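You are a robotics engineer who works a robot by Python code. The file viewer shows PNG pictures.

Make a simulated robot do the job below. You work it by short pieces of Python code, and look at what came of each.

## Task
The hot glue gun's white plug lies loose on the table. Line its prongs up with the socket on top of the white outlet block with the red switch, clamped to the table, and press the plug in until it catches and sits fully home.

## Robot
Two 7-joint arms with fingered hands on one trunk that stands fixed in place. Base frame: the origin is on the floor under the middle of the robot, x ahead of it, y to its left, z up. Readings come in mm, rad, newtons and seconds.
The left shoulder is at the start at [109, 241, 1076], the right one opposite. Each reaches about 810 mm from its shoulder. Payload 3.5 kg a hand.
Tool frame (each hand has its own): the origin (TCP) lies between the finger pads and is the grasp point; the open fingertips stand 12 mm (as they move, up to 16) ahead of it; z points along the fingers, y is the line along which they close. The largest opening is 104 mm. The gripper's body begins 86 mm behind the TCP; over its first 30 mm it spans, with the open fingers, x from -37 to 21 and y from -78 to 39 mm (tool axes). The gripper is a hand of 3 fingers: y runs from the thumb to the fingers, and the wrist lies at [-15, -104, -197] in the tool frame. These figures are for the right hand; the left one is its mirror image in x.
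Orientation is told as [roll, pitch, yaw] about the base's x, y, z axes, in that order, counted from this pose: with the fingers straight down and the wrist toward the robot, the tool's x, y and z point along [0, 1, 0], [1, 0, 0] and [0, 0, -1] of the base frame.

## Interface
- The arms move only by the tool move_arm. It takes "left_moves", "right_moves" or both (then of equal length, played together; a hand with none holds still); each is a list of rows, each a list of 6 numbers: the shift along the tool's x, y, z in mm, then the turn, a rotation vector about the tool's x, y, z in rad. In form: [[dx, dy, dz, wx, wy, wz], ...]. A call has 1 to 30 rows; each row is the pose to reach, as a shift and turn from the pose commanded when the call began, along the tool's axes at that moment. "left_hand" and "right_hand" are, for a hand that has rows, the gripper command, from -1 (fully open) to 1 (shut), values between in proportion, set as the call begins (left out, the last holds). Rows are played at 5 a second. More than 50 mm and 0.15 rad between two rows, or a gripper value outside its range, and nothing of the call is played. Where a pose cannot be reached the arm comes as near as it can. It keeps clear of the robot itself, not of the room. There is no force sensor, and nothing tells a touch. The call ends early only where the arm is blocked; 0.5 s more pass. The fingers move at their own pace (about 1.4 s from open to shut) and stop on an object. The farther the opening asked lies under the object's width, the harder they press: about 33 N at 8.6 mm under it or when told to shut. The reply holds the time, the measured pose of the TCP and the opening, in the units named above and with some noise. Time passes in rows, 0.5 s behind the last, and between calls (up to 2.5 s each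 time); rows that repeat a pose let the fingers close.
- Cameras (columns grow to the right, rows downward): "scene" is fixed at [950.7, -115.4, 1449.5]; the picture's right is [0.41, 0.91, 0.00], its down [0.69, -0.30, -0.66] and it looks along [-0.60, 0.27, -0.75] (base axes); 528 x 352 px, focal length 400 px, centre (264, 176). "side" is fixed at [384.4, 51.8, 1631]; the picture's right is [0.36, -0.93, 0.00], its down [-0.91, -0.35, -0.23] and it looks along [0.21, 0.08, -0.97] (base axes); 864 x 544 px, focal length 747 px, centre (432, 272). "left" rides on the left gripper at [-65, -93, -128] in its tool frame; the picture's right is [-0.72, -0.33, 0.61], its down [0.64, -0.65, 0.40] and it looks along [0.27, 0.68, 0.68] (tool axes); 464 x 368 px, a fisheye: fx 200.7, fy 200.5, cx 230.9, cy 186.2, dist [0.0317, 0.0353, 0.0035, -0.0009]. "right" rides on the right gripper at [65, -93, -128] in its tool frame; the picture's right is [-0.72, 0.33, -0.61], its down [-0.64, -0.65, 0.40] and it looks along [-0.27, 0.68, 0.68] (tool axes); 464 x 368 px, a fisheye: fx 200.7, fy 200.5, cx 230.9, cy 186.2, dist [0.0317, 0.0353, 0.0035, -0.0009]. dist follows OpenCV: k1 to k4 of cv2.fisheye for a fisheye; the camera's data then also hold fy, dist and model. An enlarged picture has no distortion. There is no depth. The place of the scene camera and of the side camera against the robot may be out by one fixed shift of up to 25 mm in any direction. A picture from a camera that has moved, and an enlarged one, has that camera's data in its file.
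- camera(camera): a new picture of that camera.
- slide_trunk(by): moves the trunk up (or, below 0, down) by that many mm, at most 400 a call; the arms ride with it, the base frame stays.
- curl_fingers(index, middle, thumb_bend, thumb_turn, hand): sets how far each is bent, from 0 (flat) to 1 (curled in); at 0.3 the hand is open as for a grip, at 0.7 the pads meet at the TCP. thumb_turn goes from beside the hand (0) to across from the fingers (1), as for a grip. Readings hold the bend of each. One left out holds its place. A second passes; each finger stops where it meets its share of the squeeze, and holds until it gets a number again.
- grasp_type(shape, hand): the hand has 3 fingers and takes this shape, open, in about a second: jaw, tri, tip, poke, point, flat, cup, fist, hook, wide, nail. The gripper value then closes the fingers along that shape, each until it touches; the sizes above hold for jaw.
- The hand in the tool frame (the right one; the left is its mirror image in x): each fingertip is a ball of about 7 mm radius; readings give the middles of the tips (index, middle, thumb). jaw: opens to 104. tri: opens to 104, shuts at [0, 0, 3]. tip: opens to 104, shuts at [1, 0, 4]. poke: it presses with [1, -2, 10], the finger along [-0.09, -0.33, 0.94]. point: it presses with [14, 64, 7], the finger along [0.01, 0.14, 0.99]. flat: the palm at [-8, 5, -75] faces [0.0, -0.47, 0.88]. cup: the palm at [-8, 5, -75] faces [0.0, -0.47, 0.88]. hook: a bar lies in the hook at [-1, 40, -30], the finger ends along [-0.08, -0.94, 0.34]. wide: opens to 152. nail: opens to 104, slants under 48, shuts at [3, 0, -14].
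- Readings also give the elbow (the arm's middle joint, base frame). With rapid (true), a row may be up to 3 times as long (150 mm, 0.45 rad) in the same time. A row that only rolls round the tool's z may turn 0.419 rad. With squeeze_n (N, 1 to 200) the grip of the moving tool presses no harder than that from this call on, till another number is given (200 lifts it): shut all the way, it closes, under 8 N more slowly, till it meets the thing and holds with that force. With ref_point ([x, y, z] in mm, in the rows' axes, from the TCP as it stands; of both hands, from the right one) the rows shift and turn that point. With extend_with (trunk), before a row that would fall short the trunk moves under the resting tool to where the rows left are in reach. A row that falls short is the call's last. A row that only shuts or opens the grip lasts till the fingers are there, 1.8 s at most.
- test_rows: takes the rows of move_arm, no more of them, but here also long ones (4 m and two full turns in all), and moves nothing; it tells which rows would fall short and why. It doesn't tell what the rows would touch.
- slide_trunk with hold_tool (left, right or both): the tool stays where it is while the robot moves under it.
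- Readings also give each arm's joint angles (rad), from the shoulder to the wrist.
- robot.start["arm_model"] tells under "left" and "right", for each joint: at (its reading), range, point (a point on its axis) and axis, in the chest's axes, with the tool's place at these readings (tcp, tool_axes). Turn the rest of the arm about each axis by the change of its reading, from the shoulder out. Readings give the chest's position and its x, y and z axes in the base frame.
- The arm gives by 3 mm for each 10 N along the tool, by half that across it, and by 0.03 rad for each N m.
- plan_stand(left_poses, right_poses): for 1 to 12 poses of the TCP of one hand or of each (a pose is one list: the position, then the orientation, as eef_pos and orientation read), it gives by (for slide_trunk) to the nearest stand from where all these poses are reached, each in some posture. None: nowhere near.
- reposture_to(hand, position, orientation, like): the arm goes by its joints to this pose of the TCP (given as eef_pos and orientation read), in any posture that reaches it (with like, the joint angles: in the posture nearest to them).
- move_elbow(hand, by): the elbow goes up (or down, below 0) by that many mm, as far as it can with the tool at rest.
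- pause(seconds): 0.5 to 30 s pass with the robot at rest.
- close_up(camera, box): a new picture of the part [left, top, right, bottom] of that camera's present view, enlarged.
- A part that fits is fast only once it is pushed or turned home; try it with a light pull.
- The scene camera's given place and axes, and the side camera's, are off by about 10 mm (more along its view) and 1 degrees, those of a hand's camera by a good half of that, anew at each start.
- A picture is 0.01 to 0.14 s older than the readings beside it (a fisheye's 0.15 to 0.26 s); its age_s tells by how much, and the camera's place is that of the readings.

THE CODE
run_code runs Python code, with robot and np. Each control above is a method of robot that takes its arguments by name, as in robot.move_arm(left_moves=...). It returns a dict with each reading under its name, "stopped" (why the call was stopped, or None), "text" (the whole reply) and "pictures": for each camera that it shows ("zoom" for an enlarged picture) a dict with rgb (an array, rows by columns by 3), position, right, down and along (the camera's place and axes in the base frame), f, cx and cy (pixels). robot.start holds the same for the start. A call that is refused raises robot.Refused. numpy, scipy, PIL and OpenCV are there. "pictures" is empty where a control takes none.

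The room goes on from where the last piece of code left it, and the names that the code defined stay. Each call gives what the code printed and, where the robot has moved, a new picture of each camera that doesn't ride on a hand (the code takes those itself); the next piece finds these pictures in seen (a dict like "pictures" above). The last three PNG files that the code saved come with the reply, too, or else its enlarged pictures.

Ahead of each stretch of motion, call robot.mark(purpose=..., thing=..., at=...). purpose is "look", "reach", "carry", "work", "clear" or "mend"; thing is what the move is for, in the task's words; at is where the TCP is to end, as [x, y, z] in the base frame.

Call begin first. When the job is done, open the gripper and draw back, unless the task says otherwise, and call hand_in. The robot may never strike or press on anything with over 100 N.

Request:
begin()

```text
The code runs in /workdir/runs/start0.
clock: 0.0
left_eef_pos: [458.7, 293.8, 1082.0]
left_orientation: [0.0, 0.001, 0.001]
left_opening: 103.8
left_shape: jaw
left_bend: [0.3, 0.3, 0.3, 0.97]
left_fingertips: [[-5.9, 58.2, 3.3], [11.3, 59.6, 3.9], [0.0, -59.0, 2.0]]
left_joint angles: [1.698, 1.028, -0.583, 2.159, 1.407, -2.011, 0.906]
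left_elbow: [281.0, 494.4, 1079.7]
right_eef_pos: [455.1, -121.9, 987.5]
right_orientation: [0.0, -0.001, 0.001]
right_opening: 103.7
right_shape: jaw
right_bend: [0.3, 0.3, 0.3, 0.97]
right_fingertips: [[6.4, 58.6, 2.8], [-10.5, 59.2, 4.5], [-0.1, -59.3, 2.1]]
right_joint angles: [1.998, 0.693, -1.311, 2.32, -1.871, 1.773, -1.592]
right_elbow: [353.3, -413.5, 1126.1]
trunk travel left (down, up): [-175.0, 579.0]
chest position: [89.9, 0.6, 1081.2]
chest axes: [[0.9685, 0.0004, -0.2489], [-0.0004, 1.0, 0.0], [0.2489, 0.0001, 0.9685]]
at 0 s; pictures: scene, side
```

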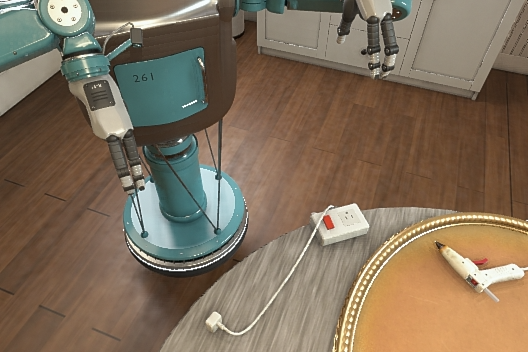

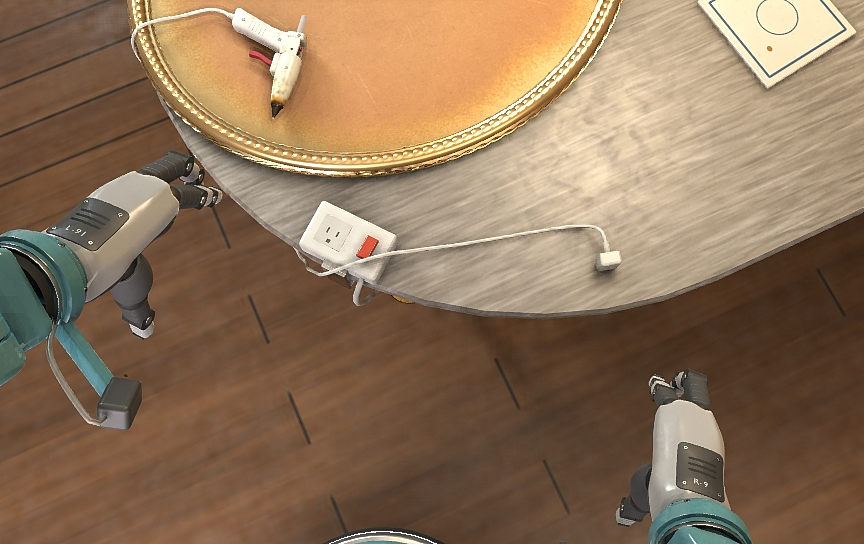

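```python
import numpy as np
from PIL import Image
print(robot.start.keys())
for k,v in robot.start['pictures'].items():
    print(k,{a:b for a,b in v.items() if a!='rgb'})
Z={}
def cu(cam,box,name):
    r=robot.close_up(camera=cam,box=box)
    p=r['pictures']['zoom']; Z[name]=p
    print(name,p['rgb'].shape,{a:b for a,b in p.items() if a!='rgb'})
    Image.fromarray(p['rgb']).save(name+'.png')
    return p
cu('side',[570,215,650,285],'s_plug')
cu('side',[280,185,420,315],'s_out')
cu('scene',[190,295,260,345],'c_plug')
print(robot.start['arm_model'])
```

```text
dict_keys(['stopped', 'text', 'clock', 'left_eef_pos', 'left_orientation', 'left_opening', 'left_shape', 'left_bend', 'left_fingertips', 'left_joint angles', 'left_elbow', 'right_eef_pos', 'right_orientation', 'right_opening', 'right_shape', 'right_bend', 'right_fingertips', 'right_joint angles', 'right_elbow', 'trunk travel left (down, up)', 'chest position', 'chest axes', 'pictures', 'arm_model'])
scene {'position': array([ 950.7, -115.4, 1449.5]), 'right': array([0.4053, 0.9142, 0.    ]), 'down': array([ 0.6858, -0.3041, -0.6613]), 'along': array([-0.6045,  0.268 , -0.7502]), 'f': 400.4, 'cx': 264.0, 'cy': 176.0, 'age_s': 0.103}
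right {'position': array([ 363.5,  -57.8, 1115.2]), 'right': array([ 0.3252, -0.7192,  0.6141]), 'down': array([-0.6536, -0.6402, -0.4038]), 'along': array([ 0.6835, -0.2701, -0.6782]), 'f': 200.7, 'cx': 230.9, 'cy': 186.2, 'fy': 200.5, 'dist': array([ 0.0317,  0.0353,  0.0035, -0.0009]), 'model': 'fisheye', 'age_s': 0.175}
left {'position': array([ 365.6,  228.5, 1209. ]), 'right': array([-0.3255, -0.7191, -0.6139]), 'down': array([-0.6536,  0.6403, -0.4036]), 'along': array([ 0.6833,  0.2699, -0.6784]), 'f': 200.7, 'cx': 230.9, 'cy': 186.2, 'fy': 200.5, 'dist': array([ 0.0317,  0.0353,  0.0035, -0.0009]), 'model': 'fisheye', 'age_s': 0.222}
side {'position': array([ 384.4,   51.8, 1631. ]), 'right': array([ 0.3601, -0.9329,  0.    ]), 'down': array([-0.9088, -0.3508, -0.226 ]), 'along': array([ 0.2108,  0.0814, -0.9741]), 'f': 747.3, 'cx': 432.0, 'cy': 272.0, 'age_s': 0.127}
s_plug (544, 864, 3) {'position': array([ 384.4,   51.8, 1631. ]), 'right': array([ 0.3601, -0.9329,  0.    ]), 'down': array([-0.9088, -0.3508, -0.226 ]), 'along': array([ 0.2108,  0.0814, -0.9741]), 'f': 5807.7, 'cx': -951.3, 'cy': 443.0, 'age_s': 0.127}
s_out (544, 864, 3) {'position': array([ 384.4,   51.8, 1631. ]), 'right': array([ 0.3601, -0.9329,  0.    ]), 'down': array([-0.9088, -0.3508, -0.226 ]), 'along': array([ 0.2108,  0.0814, -0.9741]), 'f': 3127.2, 'cx': 775.1, 'cy': 364.1, 'age_s': 0.127}
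c_plug (352, 528, 3) {'position': array([ 950.7, -115.4, 1449.5]), 'right': array([0.4053, 0.9142, 0.    ]), 'down': array([ 0.6858, -0.3041, -0.6613]), 'along': array([-0.6045,  0.268 , -0.7502]), 'f': 2818.8, 'cx': 538.6, 'cy': -837.8, 'age_s': 0.103}
{'left': {'at': [1.69873, 1.02835, -0.58346, 2.1595, 1.40639, -2.0101, 0.90583], 'range': [[-1.15192, 2.96706], [-0.40143, 2.56563], [-2.56563, 2.56563], [0.03491, 2.51327], [-2.86234, 2.86234], [-2.00713, 2.00713], [-3.00197, 3.00197]], 'point': [[20.0, 173.5, 0.0], [20.0, 240.5, 0.0], [66.3, 318.0, 6.0], [184.8, 490.6, 45.4], [204.3, 443.1, 123.6], [207.4, 308.3, 256.5], [250.4, 308.3, 222.2]], 'axis': [[0.0, -1.0, 0.0], [-0.1275, 0.0, 0.9918], [-0.512, -0.8564, -0.0658], [0.7792, -0.4309, -0.4552], [-0.0163, 0.7121, -0.7019], [-0.4906, -0.6174, -0.6149], [-0.7816, -0.0003, 0.6238]], 'slides': [False, False, False, False, False, False, False], 'tcp': [357.6, 293.3, 91.5], 'tool_axes': [[-0.0005, 1.0, -0.0002], [0.9686, 0.0005, 0.2488], [0.2488, -0.0001, -0.9686]]}, 'right': {'at': [1.9984, 0.6929, -1.31109, 2.32042, -1.87012, 1.77238, -1.59174], 'range': [[-1.15192, 2.96706], [-0.40143, 2.56563], [-2.56563, 2.56563], [0.03491, 2.51327], [-2.86234, 2.86234], [-2.00713, 2.00713], [-3.00197, 3.00197]], 'point': [[20.0, -173.5, 0.0], [20.0, -240.5, 0.0], [83.4, -298.3, 28.9], [244.2, -411.8, 110.3], [255.1, -323.4, 139.2], [227.9, -138.0, 165.9], [270.8, -138.0, 131.5]], 'axis': [[0.0, -1.0, 0.0], [0.4147, 0.0, -0.91], [0.7001, -0.6388, 0.3191], [-0.55, -0.1976, 0.8114], [-0.1437, 0.9795, 0.1411], [-0.6239, 0.021, -0.7812], [0.7814, 0.0, -0.624]], 'slides': [False, False, False, False, False, False, False], 'tcp': [378.0, -122.9, 0.8], 'tool_axes': [[0.0, 1.0, 0.0001], [0.9686, 0.0, 0.2485], [0.2485, 0.0001, -0.9686]]}}
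at 0 s; pictures: s_plug.png, s_out.png, c_plug.png
```

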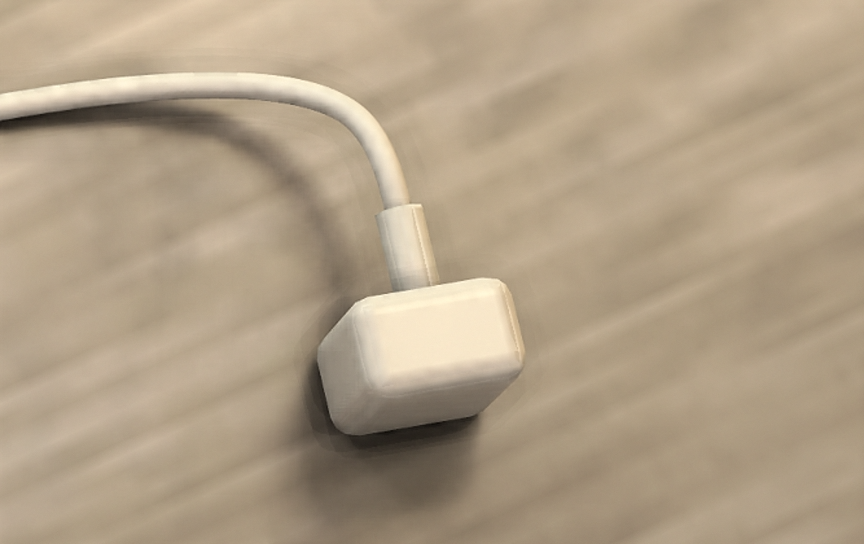

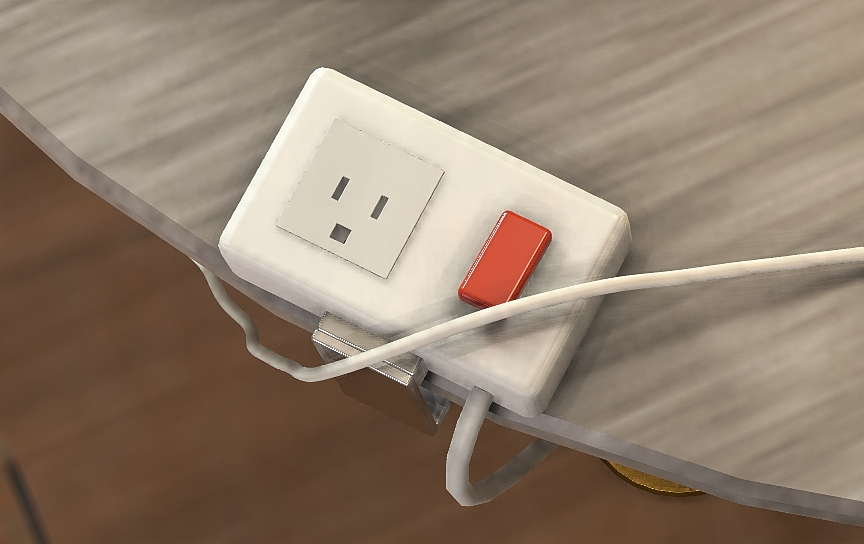

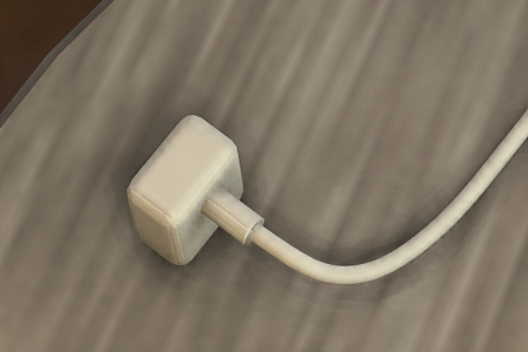

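```python
cu('scene',[300,195,380,255],'c_out')
for c in ['right','left']:
    r=robot.camera(camera=c); p=r['pictures'][c]; Z[c+'0']=p
    Image.fromarray(p['rgb']).resize((928,736),Image.LANCZOS).save(c+'0.png')
```

```text
c_out (352, 528, 3) {'position': array([ 950.7, -115.4, 1449.5]), 'right': array([0.4053, 0.9142, 0.    ]), 'down': array([ 0.6858, -0.3041, -0.6613]), 'along': array([-0.6045,  0.268 , -0.7502]), 'f': 2349.0, 'cx': -181.9, 'cy': -111.5, 'age_s': 0.103}
at 0 s; pictures: c_out.png, right0.png, left0.png
```

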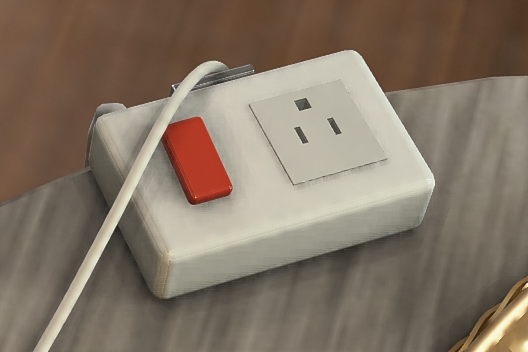

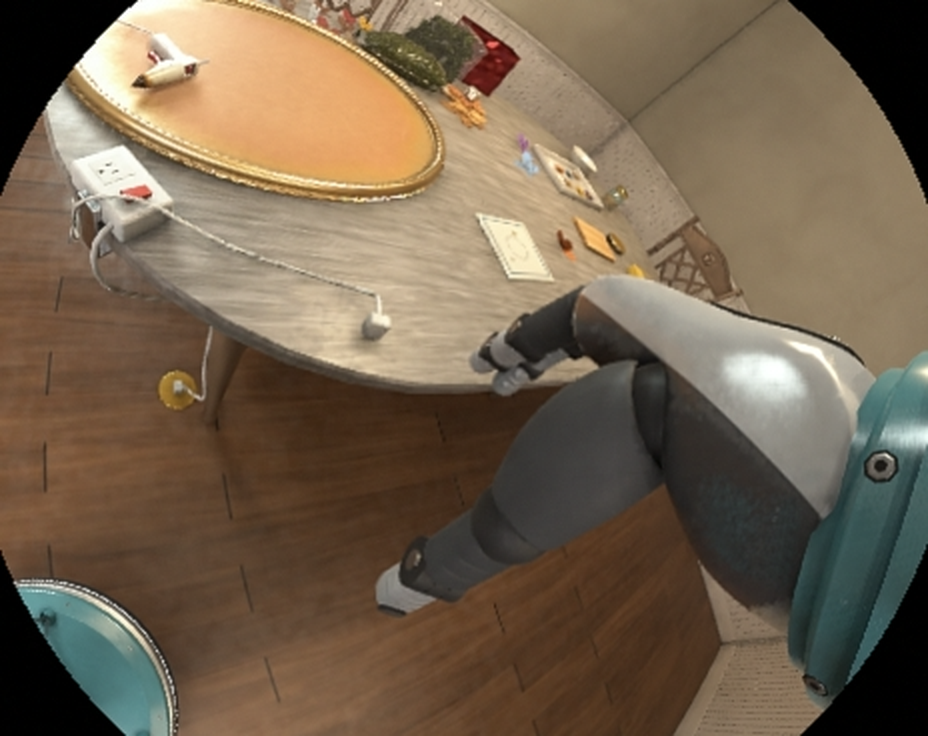

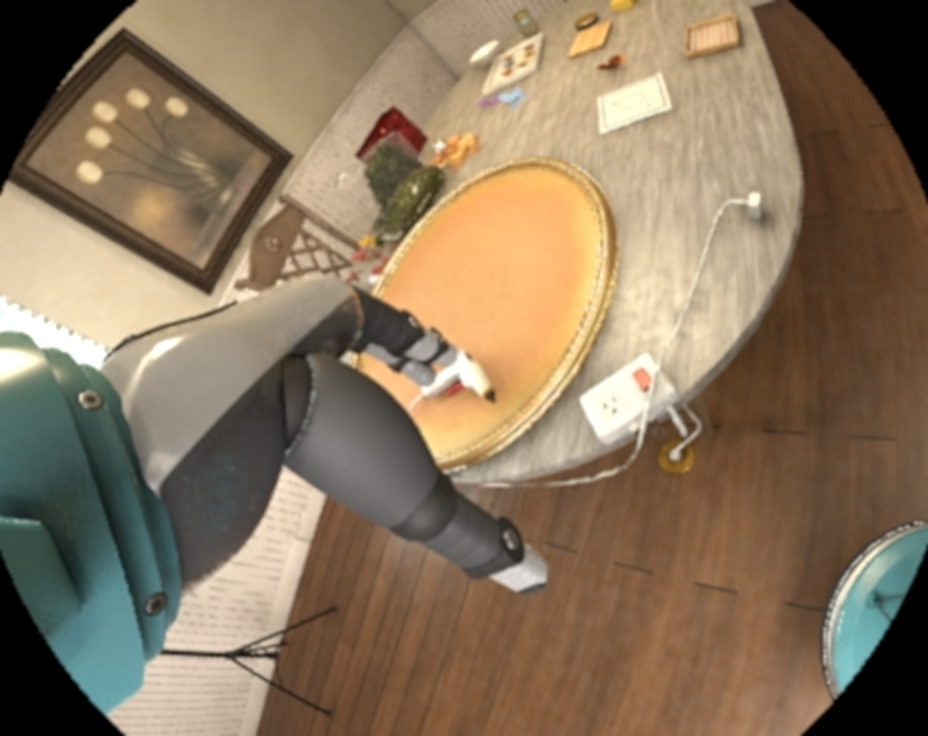

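```python
cu('right',[168,140,208,180],'r_plug')
cu('left',[358,85,398,120],'l_plug')
cu('right',[25,65,105,140],'r_out')
```

```text
r_plug (464, 464, 3) {'position': array([ 363.5,  -57.8, 1115.2]), 'right': array([ 0.3252, -0.7192,  0.6141]), 'down': array([-0.6536, -0.6402, -0.4038]), 'along': array([ 0.6835, -0.2701, -0.6782]), 'f': 1730.9, 'cx': 614.9, 'cy': 467.4, 'age_s': 0.175}
l_plug (464, 464, 3) {'position': array([ 365.6,  228.5, 1209. ]), 'right': array([-0.3255, -0.7191, -0.6139]), 'down': array([-0.6536,  0.6403, -0.4036]), 'along': array([ 0.6833,  0.2699, -0.6784]), 'f': 1194.7, 'cx': -887.6, 'cy': 872.7, 'age_s': 0.222}
r_out (464, 464, 3) {'position': array([ 363.5,  -57.8, 1115.2]), 'right': array([ 0.3252, -0.7192,  0.6141]), 'down': array([-0.6536, -0.6402, -0.4038]), 'along': array([ 0.6835, -0.2701, -0.6782]), 'f': 497.1, 'cx': 822.4, 'cy': 540.1, 'age_s': 0.175}
at 0 s; pictures: r_plug.png, l_plug.png, r_out.png
```

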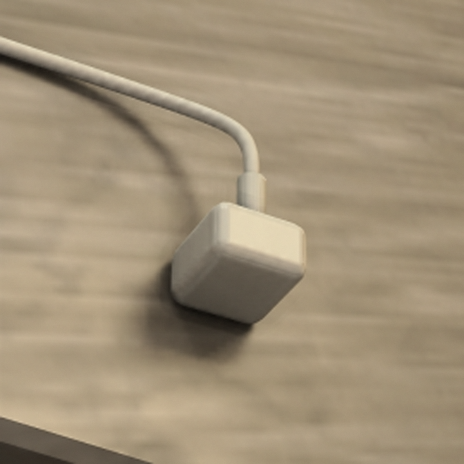

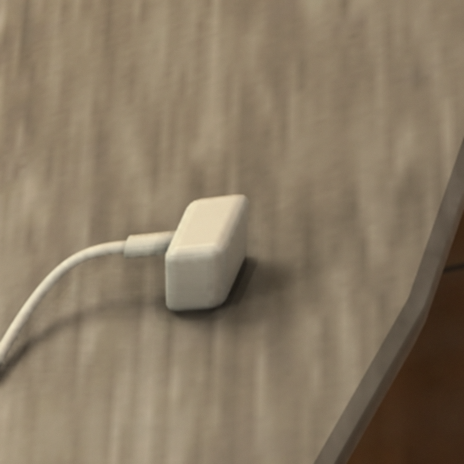

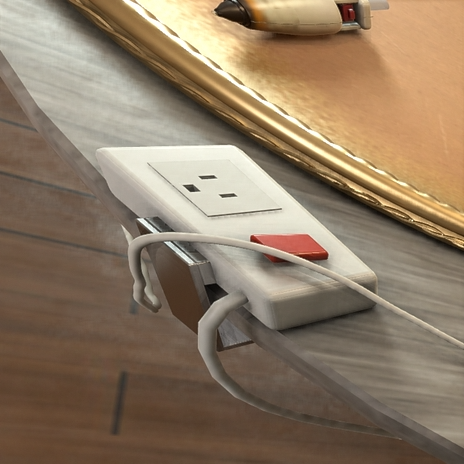

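```python
def ray(p,u,v):
    d=p['right']*(u-p['cx'])/p['f']+p['down']*(v-p['cy'])/p.get('fy',p['f'])+p['along']
    return np.array(p['position'],float),d/np.linalg.norm(d)
def proj(p,X):
    X=np.atleast_2d(X)-p['position']
    z=X@p['along']
    return np.stack([p['cx']+p['f']*(X@p['right'])/z,p['cy']+p['f']*(X@p['down'])/z],-1)
def tri(obs):
    A=np.zeros((3,3));b=np.zeros(3);R=[]
    for n,u,v in obs:
        o,d=ray(Z[n],u,v);M=np.eye(3)-np.outer(d,d);A+=M;b+=M@o;R.append((o,M))
    X=np.linalg.solve(A,b)
    return X.round(1),[round(float(np.linalg.norm(M@(X-o))),1) for o,M in R]
def onz(n,u,v,z):
    o,d=ray(Z[n],u,v);return o+d*(z-o[2])/d[2]
print('plug top',tri([('s_plug',440,333),('c_plug',183,168),('r_plug',260,238),('l_plug',208,222)]))
print('plug top',tri([('s_plug',440,333),('c_plug',183,168)]))
print('plug top',tri([('r_plug',260,238),('l_plug',208,222)]))
print('relief end',tri([('s_plug',400,210),('c_plug',254,232),('r_plug',252,178),('l_plug',127,246)]))
print('ground',tri([('s_out',340,234),('c_out',303,104),('r_out',191,188)]))
print('b1',tri([('s_out',340,188),('c_out',334,126),('r_out',208,177)]))
print('b2',tri([('s_out',379,207),('c_out',301,135),('r_out',228,196)]))
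cu('left',[280,165,360,235],'l_out')
cu('side',[590,238,628,282],'s_plug2')
cu('scene',[198,306,232,338],'c_plug2')
```

```text
plug top (array([669.4, -76.1, 782.9]), [13.2, 10.0, 4.4, 4.4])
plug top (array([665.2, -77.2, 759.5]), [7.5, 7.5])
plug top (array([669.2, -74.3, 789.6]), [0.4, 0.4])
relief end (array([688.3, -65. , 776.9]), [13.5, 10.3, 5.1, 4.2])
ground (array([566.5, 248.3, 778.9]), [7.3, 8.6, 7.6])
b1 (array([579.1, 253.3, 779. ]), [7.6, 8.7, 7.7])
b2 (array([577.8, 240.8, 778.7]), [7.4, 8.6, 7.5])
l_out (464, 464, 3) {'position': array([ 365.6,  228.5, 1209. ]), 'right': array([-0.3255, -0.7191, -0.6139]), 'down': array([-0.6536,  0.6403, -0.4036]), 'along': array([ 0.6833,  0.2699, -0.6784]), 'f': 935.1, 'cx': -233.6, 'cy': 156.4, 'age_s': 0.222}
s_plug2 (544, 864, 3) {'position': array([ 384.4,   51.8, 1631. ]), 'right': array([ 0.3601, -0.9329,  0.    ]), 'down': array([-0.9088, -0.3508, -0.226 ]), 'along': array([ 0.2108,  0.0814, -0.9741]), 'f': 9239.5, 'cx': -1756.4, 'cy': 420.4, 'age_s': 0.127}
c_plug2 (352, 528, 3) {'position': array([ 950.7, -115.4, 1449.5]), 'right': array([0.4053, 0.9142, 0.    ]), 'down': array([ 0.6858, -0.3041, -0.6613]), 'along': array([-0.6045,  0.268 , -0.7502]), 'f': 4404.4, 'cx': 803.0, 'cy': -1430.0, 'age_s': 0.103}
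at 0 s; pictures: l_out.png, s_plug2.png, c_plug2.png
```

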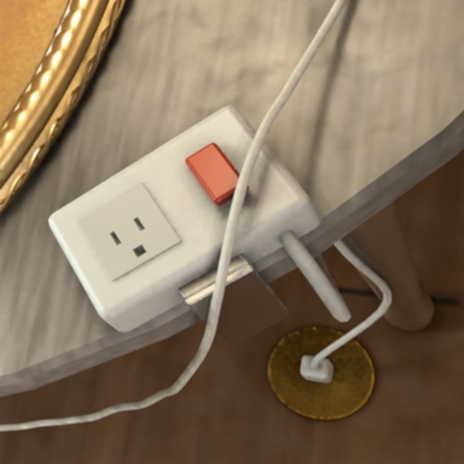

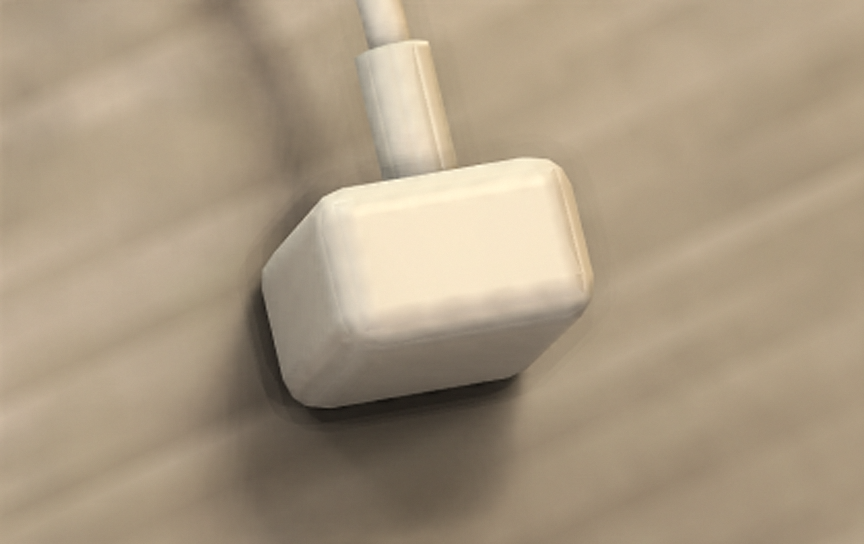

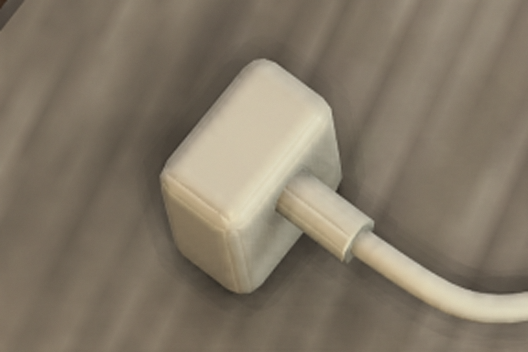

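```python
cu('side',[600,355,730,540],'s_rh')
cu('side',[110,140,240,345],'s_lh')
cu('scene',[100,140,170,210],'c_rh')
```

```text
s_rh (544, 864, 3) {'position': array([ 384.4,   51.8, 1631. ]), 'right': array([ 0.3601, -0.9329,  0.    ]), 'down': array([-0.9088, -0.3508, -0.226 ]), 'along': array([ 0.2108,  0.0814, -0.9741]), 'f': 2197.5, 'cx': -253.1, 'cy': -244.1, 'age_s': 0.127}
s_lh (544, 864, 3) {'position': array([ 384.4,   51.8, 1631. ]), 'right': array([ 0.3601, -0.9329,  0.    ]), 'down': array([-0.9088, -0.3508, -0.226 ]), 'along': array([ 0.2108,  0.0814, -0.9741]), 'f': 1983.1, 'cx': 1114.0, 'cy': 350.3, 'age_s': 0.127}
c_rh (352, 528, 3) {'position': array([ 950.7, -115.4, 1449.5]), 'right': array([0.4053, 0.9142, 0.    ]), 'down': array([ 0.6858, -0.3041, -0.6613]), 'along': array([-0.6045,  0.268 , -0.7502]), 'f': 2013.4, 'cx': 912.7, 'cy': 181.0, 'age_s': 0.103}
at 0 s; pictures: s_rh.png, s_lh.png, c_rh.png
```

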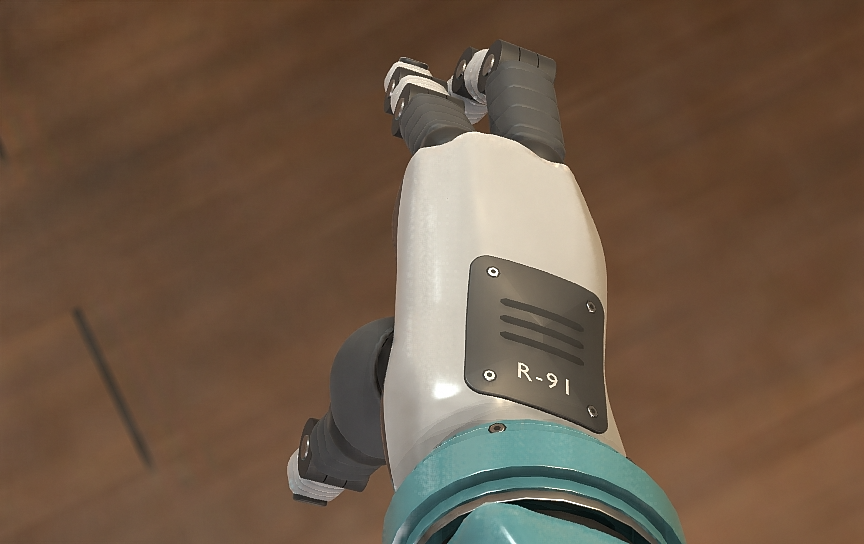

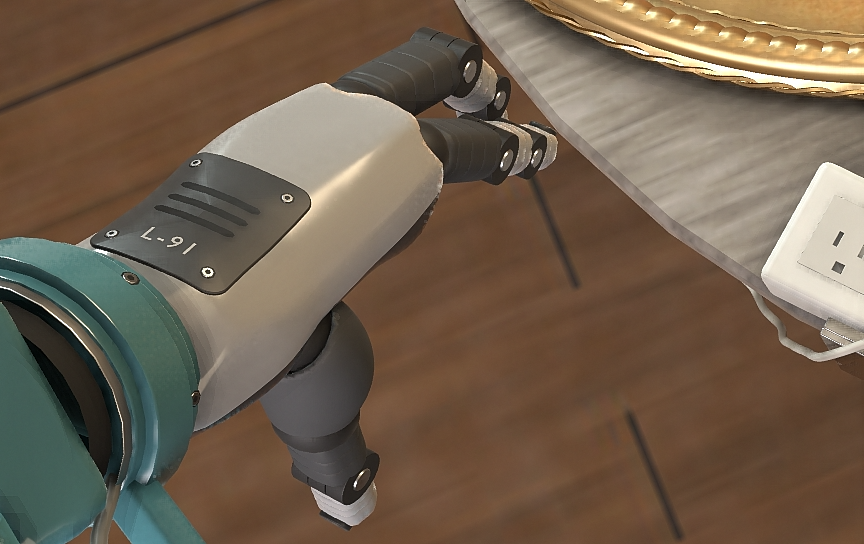

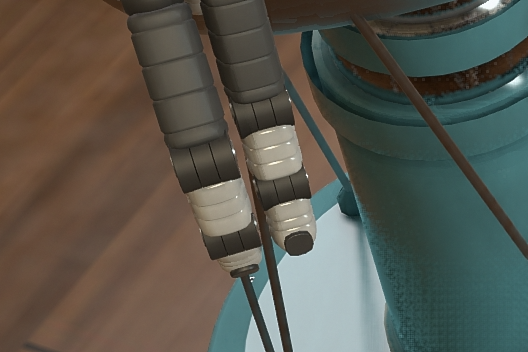

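```python
cu('scene',[325,10,410,90],'c_lh')
cu('scene',[420,225,528,315],'c_gun')
cu('side',[215,0,335,130],'s_gun')
```

```text
c_lh (352, 528, 3) {'position': array([ 950.7, -115.4, 1449.5]), 'right': array([0.4053, 0.9142, 0.    ]), 'down': array([ 0.6858, -0.3041, -0.6613]), 'along': array([-0.6045,  0.268 , -0.7502]), 'f': 1761.8, 'cx': -191.4, 'cy': 730.4, 'age_s': 0.103}
c_gun (352, 528, 3) {'position': array([ 950.7, -115.4, 1449.5]), 'right': array([0.4053, 0.9142, 0.    ]), 'down': array([ 0.6858, -0.3041, -0.6613]), 'along': array([-0.6045,  0.268 , -0.7502]), 'f': 1566.0, 'cx': -504.5, 'cy': -191.6, 'age_s': 0.103}
s_gun (544, 864, 3) {'position': array([ 384.4,   51.8, 1631. ]), 'right': array([ 0.3601, -0.9329,  0.    ]), 'down': array([-0.9088, -0.3508, -0.226 ]), 'along': array([ 0.2108,  0.0814, -0.9741]), 'f': 3127.2, 'cx': 1089.0, 'cy': 1138.2, 'age_s': 0.127}
at 0 s; pictures: c_lh.png, c_gun.png, s_gun.png
```

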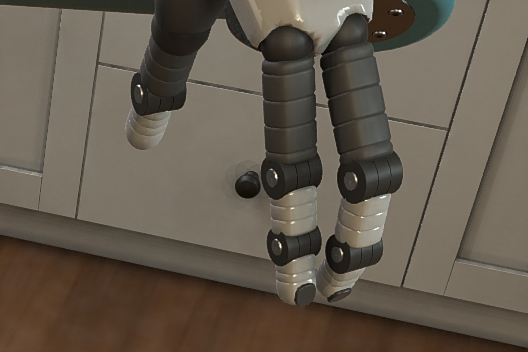

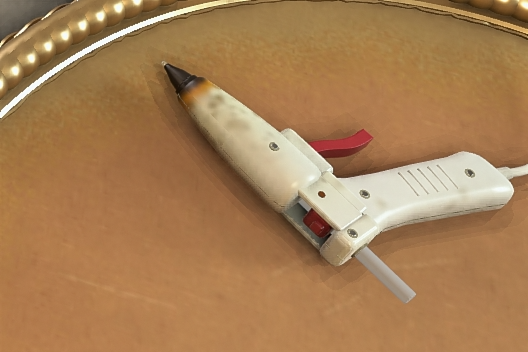

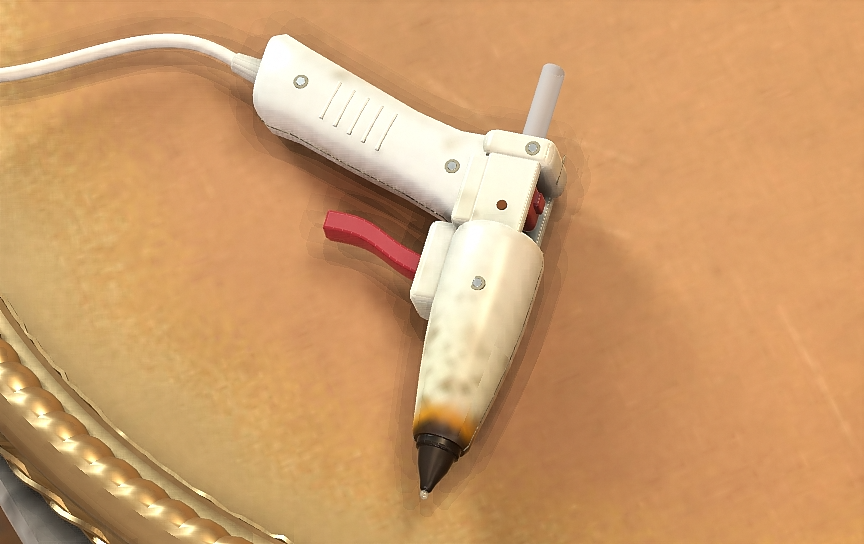

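```python
from scipy.spatial.transform import Rotation as Rot
R0=np.array([[0,1,0],[1,0,0],[0,0,-1.]]).T
def Rof(o): return Rot.from_euler('xyz',o).as_matrix()@R0
S=robot.start
tips={}
for h in ['left','right']:
    R=Rof(S[h+'_orientation']);P=np.array(S[h+'_eef_pos'])
    tips[h]=P+np.array(S[h+'_fingertips'])@R.T
for n,h in [('s_rh','right'),('c_rh','right'),('s_lh','left'),('c_lh','left')]:
    print(n,proj(Z[n],tips[h]).round(0).tolist())
cu('right',[58,8,112,52],'r_gun')
cu('left',[205,165,255,210],'l_gun')
cu('left',[292,190,326,220],'l_sock')
```

```text
s_rh [[439.0, 54.0], [493.0, 73.0], [339.0, 456.0]]
c_rh [[331.0, 206.0], [277.0, 228.0], [231.0, -30.0]]
s_lh [[529.0, 85.0], [479.0, 61.0], [334.0, 442.0]]
c_lh [[333.0, 255.0], [373.0, 248.0], [177.0, 99.0]]
r_gun (464, 464, 3) {'position': array([ 363.5,  -57.8, 1115.2]), 'right': array([ 0.3252, -0.7192,  0.6141]), 'down': array([-0.6536, -0.6402, -0.4038]), 'along': array([ 0.6835, -0.2701, -0.6782]), 'f': 336.3, 'cx': 721.1, 'cy': 721.1, 'age_s': 0.175}
l_gun (464, 464, 3) {'position': array([ 365.6,  228.5, 1209. ]), 'right': array([-0.3255, -0.7191, -0.6139]), 'down': array([-0.6536,  0.6403, -0.4036]), 'along': array([ 0.6833,  0.2699, -0.6784]), 'f': 1730.9, 'cx': 240.1, 'cy': 220.5, 'age_s': 0.222}
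l_sock (464, 464, 3) {'position': array([ 365.6,  228.5, 1209. ]), 'right': array([-0.3255, -0.7191, -0.6139]), 'down': array([-0.6536,  0.6403, -0.4036]), 'along': array([ 0.6833,  0.2699, -0.6784]), 'f': 1730.9, 'cx': -482.7, 'cy': 57.0, 'age_s': 0.222}
at 0 s; pictures: r_gun.png, l_gun.png, l_sock.png
```

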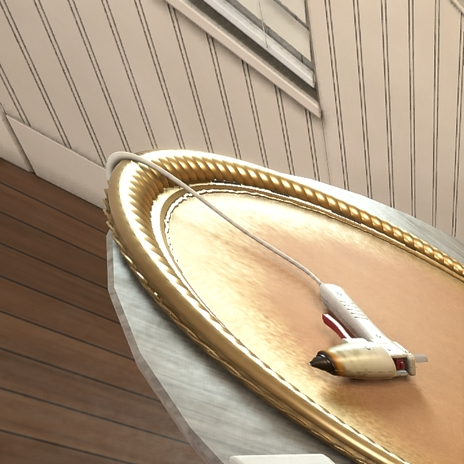

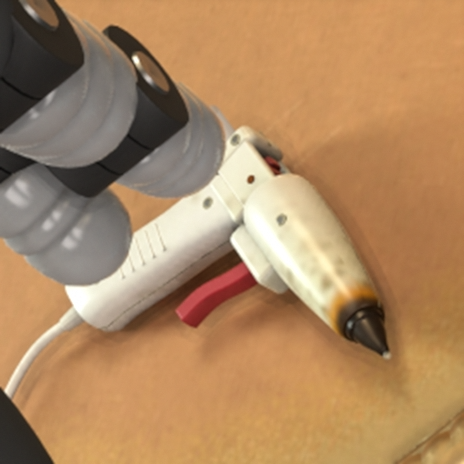

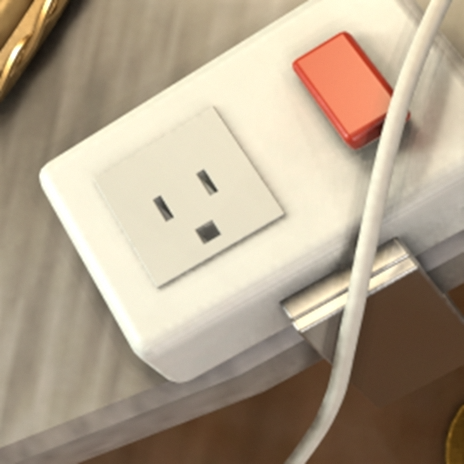

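```python
cu('right',[42,70,68,96],'r_sock')
cu('side',[305,208,360,258],'s_sock')
cu('scene',[332,201,368,229],'c_sock')
```

```text
r_sock (464, 464, 3) {'position': array([ 363.5,  -57.8, 1115.2]), 'right': array([ 0.3252, -0.7192,  0.6141]), 'down': array([-0.6536, -0.6402, -0.4038]), 'along': array([ 0.6835, -0.2701, -0.6782]), 'f': 1366.5, 'cx': 1926.6, 'cy': 1230.6, 'age_s': 0.175}
s_sock (544, 864, 3) {'position': array([ 384.4,   51.8, 1631. ]), 'right': array([ 0.3601, -0.9329,  0.    ]), 'down': array([-0.9088, -0.3508, -0.226 ]), 'along': array([ 0.2108,  0.0814, -0.9741]), 'f': 8130.8, 'cx': 1514.6, 'cy': 696.3, 'age_s': 0.127}
c_sock (352, 528, 3) {'position': array([ 950.7, -115.4, 1449.5]), 'right': array([0.4053, 0.9142, 0.    ]), 'down': array([ 0.6858, -0.3041, -0.6613]), 'along': array([-0.6045,  0.268 , -0.7502]), 'f': 5033.6, 'cx': -817.1, 'cy': -314.3, 'age_s': 0.103}
at 0 s; pictures: r_sock.png, s_sock.png, c_sock.png
```

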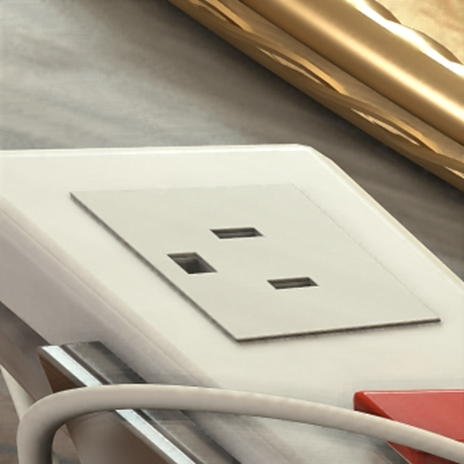

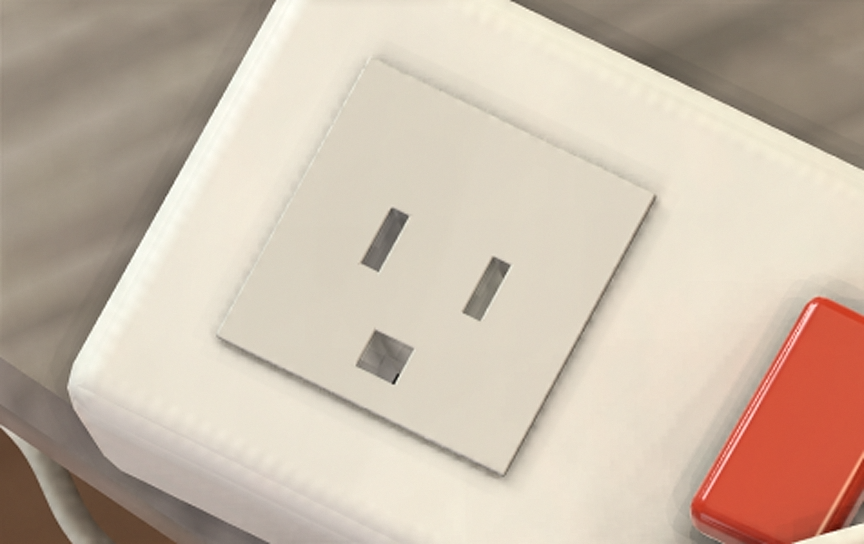

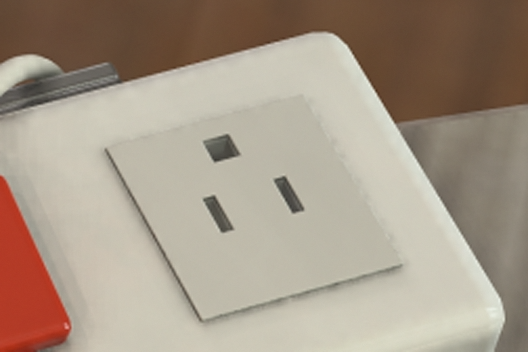

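```python
from scipy.optimize import least_squares
def camof(n): return {'s':'side','c':'scene','r':'right','l':'left'}[n[0]]
def adj(p,d):
    # d: 6 params in the camera's frame (mm, rad)
    Rc=np.stack([p['right'],p['down'],p['along']],1)
    U,_,Vt=np.linalg.svd(Rc);Rc=U@Vt
    q=dict(p);q['position']=np.array(p['position'])+Rc@d[:3]
    Rn=Rc@Rot.from_rotvec(d[3:]).as_matrix()
    q['right'],q['down'],q['along']=Rn.T
    return q
OBS={
'g':[('s_sock',385,357),('c_sock',222,148),('r_sock',191.5,263),('l_sock',208,231.5)],
'b1':[('s_sock',385,239.5),('c_sock',289,194),('r_sock',236.5,233),('l_sock',163,208)],
'b2':[('s_sock',486.5,289),('c_sock',218.5,213.5),('r_sock',292.5,282.5),('l_sock',207,183)],
'A':[('s_sock',372,56),('c_sock',402,264)],
'B':[('s_sock',656,196),('c_sock',202,320),('r_sock',440,319),('l_sock',215,106)],
'C':[('s_sock',503,474),('c_sock',106,148),('r_sock',238,339),('l_sock',285,214)],
'D':[('s_sock',217,335),('r_sock',70,193),('l_sock',159,286)],
'tip':[('s_gun',424,494),('c_gun',164,63),('l_gun',387,355)],
'sc1':[('s_gun',478,283),('c_gun',274,147),('l_gun',282,219)],
'led':[('s_gun',502,205),('c_gun',321.5,194.5),('l_gun',251,179.5)],
'sc2':[('s_gun',452,166),('c_gun',365,194),('l_gun',208,203)],
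'sc3':[('s_gun',532,148),('c_gun',353,233),('l_gun',236,140)],
'sc4':[('s_gun',301,81),('c_gun',470,173)],
'ptop':[('s_plug2',458,250),('c_plug2',240,140),('r_plug',260,238),('l_plug',208,222)],
'rel':[('s_plug2',392,48),('c_plug2',358,240),('r_plug',252,180),('l_plug',127,246)],
}
SIG={'ptop':3,'rel':3}
KN=[('s_rh',tips['right'][2],(312,478)),('c_rh',tips['right'][0],(295,232)),('c_rh',tips['right'][1],(240,258)),
    ('s_lh',tips['left'][2],(347,503)),('c_lh',tips['left'][0],(296,288)),('c_lh',tips['left'][1],(336,282)),('c_lh',tips['left'][2],(143,133))]
cams=['side','scene','right','left']
names=list(OBS)
def unpack(x):
    D={c:x[6*i:6*i+6] for i,c in enumerate(cams)}
    P={n:x[24+3*i:27+3*i] for i,n in enumerate(names)}
    return D,P
def res(x):
    D,P=unpack(x);r=[]
    for n in names:
        for im,u,v in OBS[n]:
            q=adj(Z[im],D[camof(im)])
            r+=list((proj(q,P[n])[0]-[u,v])/SIG.get(n,1.0))
    for im,X,uv in KN:
        q=adj(Z[im],D[camof(im)]);r+=list((proj(q,X)[0]-uv)/6)
    for c in cams:
        sp,sr=(18,0.015) if c in('side','scene') else (4,0.007)
        r+=list(D[c][:3]/sp)+list(D[c][3:]/sr)
    r.append((P['B'][2]-P['D'][2])/0.2);r.append((P['A'][2]-P['C'][2])/0.2)
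    return np.array(r)
x0=np.concatenate([np.zeros(24)]+[tri(OBS[n])[0] for n in names])
sol=least_squares(res,x0,x_scale='jac')
D,P=unpack(sol.x)
np.set_printoptions(precision=3,suppress=True,linewidth=160)
print(sol.cost,len(sol.fun));print(D);print(P)
cov=np.linalg.inv(sol.jac.T@sol.jac);print(np.sqrt(np.diag(cov))[:30])
print(sol.fun.round(1))
print(np.linalg.norm(P['b1']-P['b2']),np.linalg.norm(P['B']-P['C']),np.linalg.norm(P['g']-(P['b1']+P['b2'])/2))
```

```text
15.280146383010756 140
{'side': array([ -2.614, -15.389, -20.366,   0.   ,   0.01 ,   0.012]), 'scene': array([ 7.718, -3.842, -3.77 ,  0.008,  0.006, -0.001]), 'right': array([ 1.374, -4.834, -0.   , -0.002,  0.   ,  0.013]), 'left': array([-2.048, -1.176, -4.57 , -0.008, -0.004, -0.011])}
{'g': array([575.274, 250.559, 794.319]), 'b1': array([587.678, 255.55 , 794.361]), 'b2': array([586.333, 243.037, 794.347]), 'A': array([606.724, 264.813, 794.199]), 'B': array([602.785, 229.613, 794.053]), 'C': array([567.544, 233.466, 794.147]), 'D': array([571.215, 268.684, 794.049]), 'tip': array([700.257, 376.478, 786.711]), 'sc1': array([763.562, 382.655, 800.964]), 'led': array([791.004, 387.148, 798.275]), 'sc2': array([798.584, 407.05 , 796.405]), 'sc3': array([811.679, 385.828, 798.437]), 'sc4': array([809.921, 462.252, 794.255]), 'ptop': array([672.875, -72.666, 793.262]), 'rel': array([692.115, -61.466, 787.034])}
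[4.612 3.608 2.456 0.005 0.006 0.003 4.618 4.087 2.652 0.006 0.006 0.003 2.214 2.377 1.764 0.005 0.005 0.004 1.765 2.207 1.288 0.005 0.004 0.004 1.681 1.65
 2.538 1.692 1.672 2.538]
[-0.4 -0.1 -0.3 -0.   0.5 -0.2  0.3  0.3 -0.1 -0.   0.   0.2  0.1 -0.4  0.7  0.2 -0.4 -0.2 -0.1  0.1 -0.3  0.3  0.5 -0.8  0.2  0.5  0.7  0.1 -0.5 -0.4 -1.
 -0.1  0.   0.7 -1.  -0.3  0.4 -0.   0.5 -0.1 -0.7  0.2  0.3 -0.8  0.5  0.4  0.4 -0.5 -0.9  1.1 -0.   0.2  0.2  0.  -0.1 -0.1  0.6 -0.   0.1 -0.3 -0.2  0.4
 -0.2 -0.2  0.1 -0.1  0.5 -0.1 -0.1 -0.1 -0.2  0.1  0.1 -0.   0.2 -0.  -0.3  0.1 -0.3  0.2 -0.  -0.  -0.   0.   0.2  0.2  0.6 -0.1  0.5  0.1  0.   0.5 -0.
 -0.1 -0.3  0.1 -0.6 -0.3  0.2 -0.2  0.3 -0.1 -0.   0.5  0.2 -0.2  0.2 -0.4  0.  -0.4  0.1 -0.7  0.3 -0.6 -0.1 -0.9 -1.1  0.   0.7  0.8  0.4 -0.2 -0.2  0.6
  0.4 -0.1  0.3 -1.2 -0.  -0.2  0.   1.8 -0.5 -0.3 -1.1 -1.2 -0.5 -1.6  0.   0.3]
12.585342883366444 35.45106213916655 11.799438137443593
at 0 s; pictures: none, as the robot has not moved
```

```python
import cv2
from scipy.ndimage import map_coordinates,gaussian_filter
def C(n): return adj(Z[n],D[camof(n)])
cu('side',[500,150,700,300],'s_tab')
cu('scene',[170,250,330,352],'c_tab')
cu('right',[140,110,230,190],'r_tab')
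def ortho(n,z,xs,ys):
    q=C(n);X,Y=np.meshgrid(xs,ys,indexing='ij')
    uv=proj(q,np.stack([X.ravel(),Y.ravel(),np.full(X.size,z)],1))
    g=q['rgb'].astype(float).mean(2)
    return map_coordinates(g,[uv[:,1],uv[:,0]],order=1,cval=np.nan).reshape(X.shape)
xs=np.arange(620,655,0.5);ys=np.arange(-60,40,0.5)
def hp(a): return gaussian_filter(a,1.5)-gaussian_filter(a,10)
for z in np.arange(750,776,1.):
    a,b,c=[hp(ortho(n,z,xs,ys)) for n in('s_tab','c_tab','r_tab')]
    print(z,round(np.corrcoef(a.ravel(),b.ravel())[0,1],3),round(np.corrcoef(a.ravel(),c.ravel())[0,1],3),round(np.corrcoef(b.ravel(),c.ravel())[0,1],3))
```

```text
s_tab (544, 864, 3) {'position': array([ 384.4,   51.8, 1631. ]), 'right': array([ 0.36 , -0.933,  0.   ]), 'down': array([-0.909, -0.351, -0.226]), 'along': array([ 0.211,  0.081, -0.974]), 'f': 2710.3, 'cx': -177.3, 'cy': 442.5, 'age_s': 0.127}
c_tab (352, 528, 3) {'position': array([ 950.7, -115.4, 1449.5]), 'right': array([0.405, 0.914, 0.   ]), 'down': array([ 0.686, -0.304, -0.661]), 'along': array([-0.605,  0.268, -0.75 ]), 'f': 1321.3, 'cx': 310.2, 'cy': -228.8, 'age_s': 0.103}
r_tab (464, 464, 3) {'position': array([ 363.5,  -57.8, 1115.2]), 'right': array([ 0.325, -0.719,  0.614]), 'down': array([-0.654, -0.64 , -0.404]), 'along': array([ 0.683, -0.27 , -0.678]), 'f': 928.4, 'cx': 468.3, 'cy': 419.0, 'age_s': 0.175}
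750.0 nan nan nan
751.0 nan nan nan
752.0 nan nan nan
753.0 nan nan nan
754.0 nan nan nan
755.0 nan nan nan
756.0 nan nan nan
757.0 nan nan nan
758.0 nan nan nan
759.0 nan nan nan
760.0 nan nan nan
761.0 nan nan nan
762.0 nan nan nan
763.0 nan nan nan
764.0 nan nan nan
765.0 nan nan nan
766.0 nan nan nan
767.0 nan nan nan
768.0 0.656 nan nan
769.0 0.476 nan nan
770.0 0.287 nan nan
771.0 0.108 nan nan
772.0 -0.047 nan nan
773.0 -0.168 nan nan
774.0 -0.253 nan nan
775.0 -0.3 nan nan
at 0 s; pictures: s_tab.png, c_tab.png, r_tab.png
```

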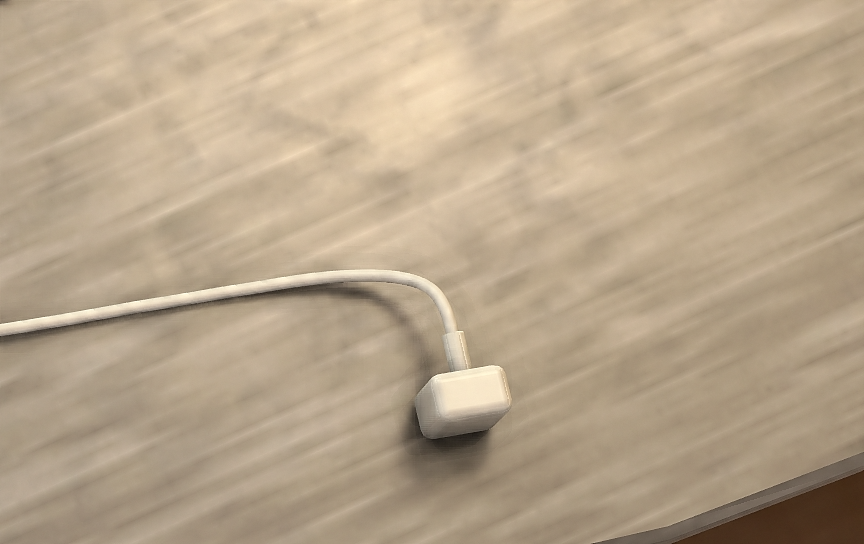

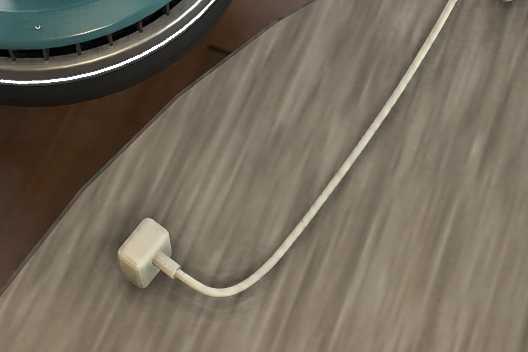

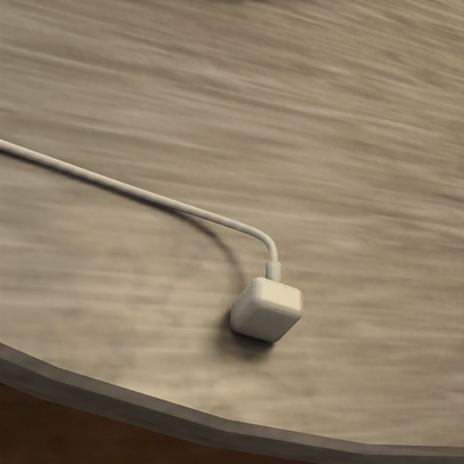

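```python
xs=np.arange(625,660,0.5);ys=np.arange(-45,0,0.5)
for z in np.arange(756,772,1.):
    a,b,c=[hp(ortho(n,z,xs,ys)) for n in('s_tab','c_tab','r_tab')]
    print(z,round(np.corrcoef(a.ravel(),b.ravel())[0,1],3),round(np.corrcoef(a.ravel(),c.ravel())[0,1],3),round(np.corrcoef(b.ravel(),c.ravel())[0,1],3))
# plug silhouettes: rounded box, local x = cord direction, z up
SIL={'s_plug2':[(262,272),(270,325),(283,380),(300,403),(325,409),(420,394),(515,377),(550,343),(588,307),(594,285),(583,225),(568,175),(548,159),(525,157),(470,166),(345,188),(325,197),(295,232)],
'c_plug2':[(161,180),(167,215),(175,250),(205,274),(235,292),(250,292),(275,268),(342,180),(338,145),(331,107),(300,82),(268,60),(250,62),(205,118),(168,165)],
'r_plug':[(172,265),(171,292),(180,305),(215,315),(250,324),(280,298),(305,272),(305,240),(298,225),(270,215),(225,202),(213,208),(190,238)],
'l_plug':[(166,255),(166,295),(170,308),(195,310),(222,304),(245,258),(247,225),(247,200),(240,195),(215,197),(195,201),(180,225)]}
from scipy.spatial import ConvexHull
sg=np.array([[a,b,c] for a in(-1,1) for b in(-1,1) for c in(-1,1)])
def boxsil(q,ctr,Rm,half,rad,pts):
    cs=ctr+(sg*(half-rad))@Rm.T
    out=[]
    o=q['position']
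    for u,v in pts:
        _,d=ray(q,u,v)
        # distance of the ray from the inner box, by projecting along the ray
        e1=np.cross(d,[0.3,0.2,1]);e1/=np.linalg.norm(e1);e2=np.cross(d,e1)
        p2=np.stack([(cs-o)@e1,(cs-o)@e2],1)
        H=ConvexHull(p2);vs=p2[H.vertices];best=1e9
        for i in range(len(vs)):
            a,b=vs[i],vs[(i+1)%len(vs)];t=np.clip(-a@(b-a)/((b-a)@(b-a)),0,1);best=min(best,np.linalg.norm(a+t*(b-a)))
        if (H.equations[:,2]<0).all(): best=-best
        out.append(best-rad)
    return out
def rb(x):
    r=[]
    for n,pts in SIL.items():
        r+=boxsil(C(n),x[:3],Rot.from_euler('xyz',x[3:6]).as_matrix(),x[6:9],x[9],pts)
    return np.array(r)
s=least_squares(rb,[673,-73,779,0,0,0.5,9,13,14,3]);print(s.x,np.degrees(s.x[3:6]),s.fun.std());PB=s.x
```

```text
756.0 -0.455 -0.35 0.264
757.0 -0.353 -0.293 0.093
758.0 -0.202 -0.174 -0.137
759.0 -0.011 0.002 -0.342
760.0 0.204 0.221 -0.421
761.0 0.427 0.456 -0.303
762.0 0.636 0.673 0.017
763.0 0.807 0.839 0.432
764.0 0.919 0.92 0.746
765.0 0.954 0.9 0.778
766.0 0.907 0.781 0.5
767.0 0.786 0.581 0.068
768.0 0.607 0.334 -0.303
769.0 0.394 0.08 -0.479
770.0 0.171 -0.146 -0.436
771.0 -0.042 -0.311 -0.244
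[673.219 -72.65  779.323  -0.001   0.014   0.533   8.239  12.734  14.793   3.626] [-0.084  0.8   30.538] 0.2758276266512863
at 0 s; pictures: none, as the robot has not moved
```

```python
from scipy.spatial.transform import Slerp
CMD={h:[np.array(S[h+'_eef_pos'],float),Rof([0,0,0])] for h in('left','right')}
def rows_for(h,poses):
    P0,Rc=CMD[h]
    return [[float(a) for a in list(Rc.T@(p-P0))+list(Rot.from_matrix(Rc.T@R).as_rotvec())] for p,R in poses]
def ease(n):
    t=np.arange(1,n+1)/n
    return 0.5-0.5*np.cos(np.pi*t)
def line(h,P1,R1,n,start=None):
    P0,Rc=start or CMD[h]
    rv=Rot.from_matrix(Rc.T@R1).as_rotvec()
    return [(P0+(np.array(P1)-P0)*s,Rc@Rot.from_rotvec(rv*s).as_matrix()) for s in ease(n)]
LAST={}
def go(h,poses,**kw):
    rows=rows_for(h,poses)
    r=robot.move_arm(**{h+'_moves':rows},**kw)
    CMD[h]=[np.array(poses[-1][0],float),poses[-1][1]]
    LAST.update(r)
    print('stopped',r['stopped'],'t',r['clock'])
    print(' cmd',CMD[h][0],'read',r[h+'_eef_pos'],r[h+'_orientation'],'open',r[h+'_opening'],'tips',r[h+'_fingertips'],'bend',r[h+'_bend'])
    print(' q',r[h+'_joint angles'],'elbow',r[h+'_elbow'],'chest',r['chest position'])
    return r
yg=np.radians(30.5-90);Rg=Rof([0,0,yg])
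Pg=np.array([673.2,-72.65,786.5])-2.2*Rg[:,0]
ys_=np.radians(-6.2-90);Rs=Rof([0,0,ys_])
Ps=np.array([587,249.3,816.5])
poses=[(Pg+[0,0,50],Rg),(Pg,Rg),(Pg+[0,0,70],Rg),(Ps+[0,0,40],Rs),(Ps-[0,0,10],Rs)]
print(robot.test_rows(left_moves=rows_for('left',poses))['text'])
print('switch',tri([('s_out',506,257),('c_out',199,158),('l_sock',344,85)]))
def tric(obs):
    A=np.zeros((3,3));b=np.zeros(3);R=[]
    for n,u,v in obs:
        o,d=ray(C(n),u,v);M=np.eye(3)-np.outer(d,d);A+=M;b+=M@o;R.append((o,M))
    X=np.linalg.solve(A,b)
    return X.round(2),[round(float(np.linalg.norm(M@(X-o))),2) for o,M in R]
print('switch',tric([('s_out',506,257),('c_out',199,158),('l_sock',344,85)]))
```

```text
every row is in reach
left fingertips at the last pose, as now bent (base frame): [[575.0, 192.0, 802.0], [592.0, 189.0, 801.0], [593.0, 307.0, 803.0]]
switch (array([578.5, 199.4, 785.3]), [10.4, 7.4, 10.1])
switch (array([583.57, 203.15, 799.49]), [0.55, 0.2, 0.43])
at 0 s; pictures: scene, side
```

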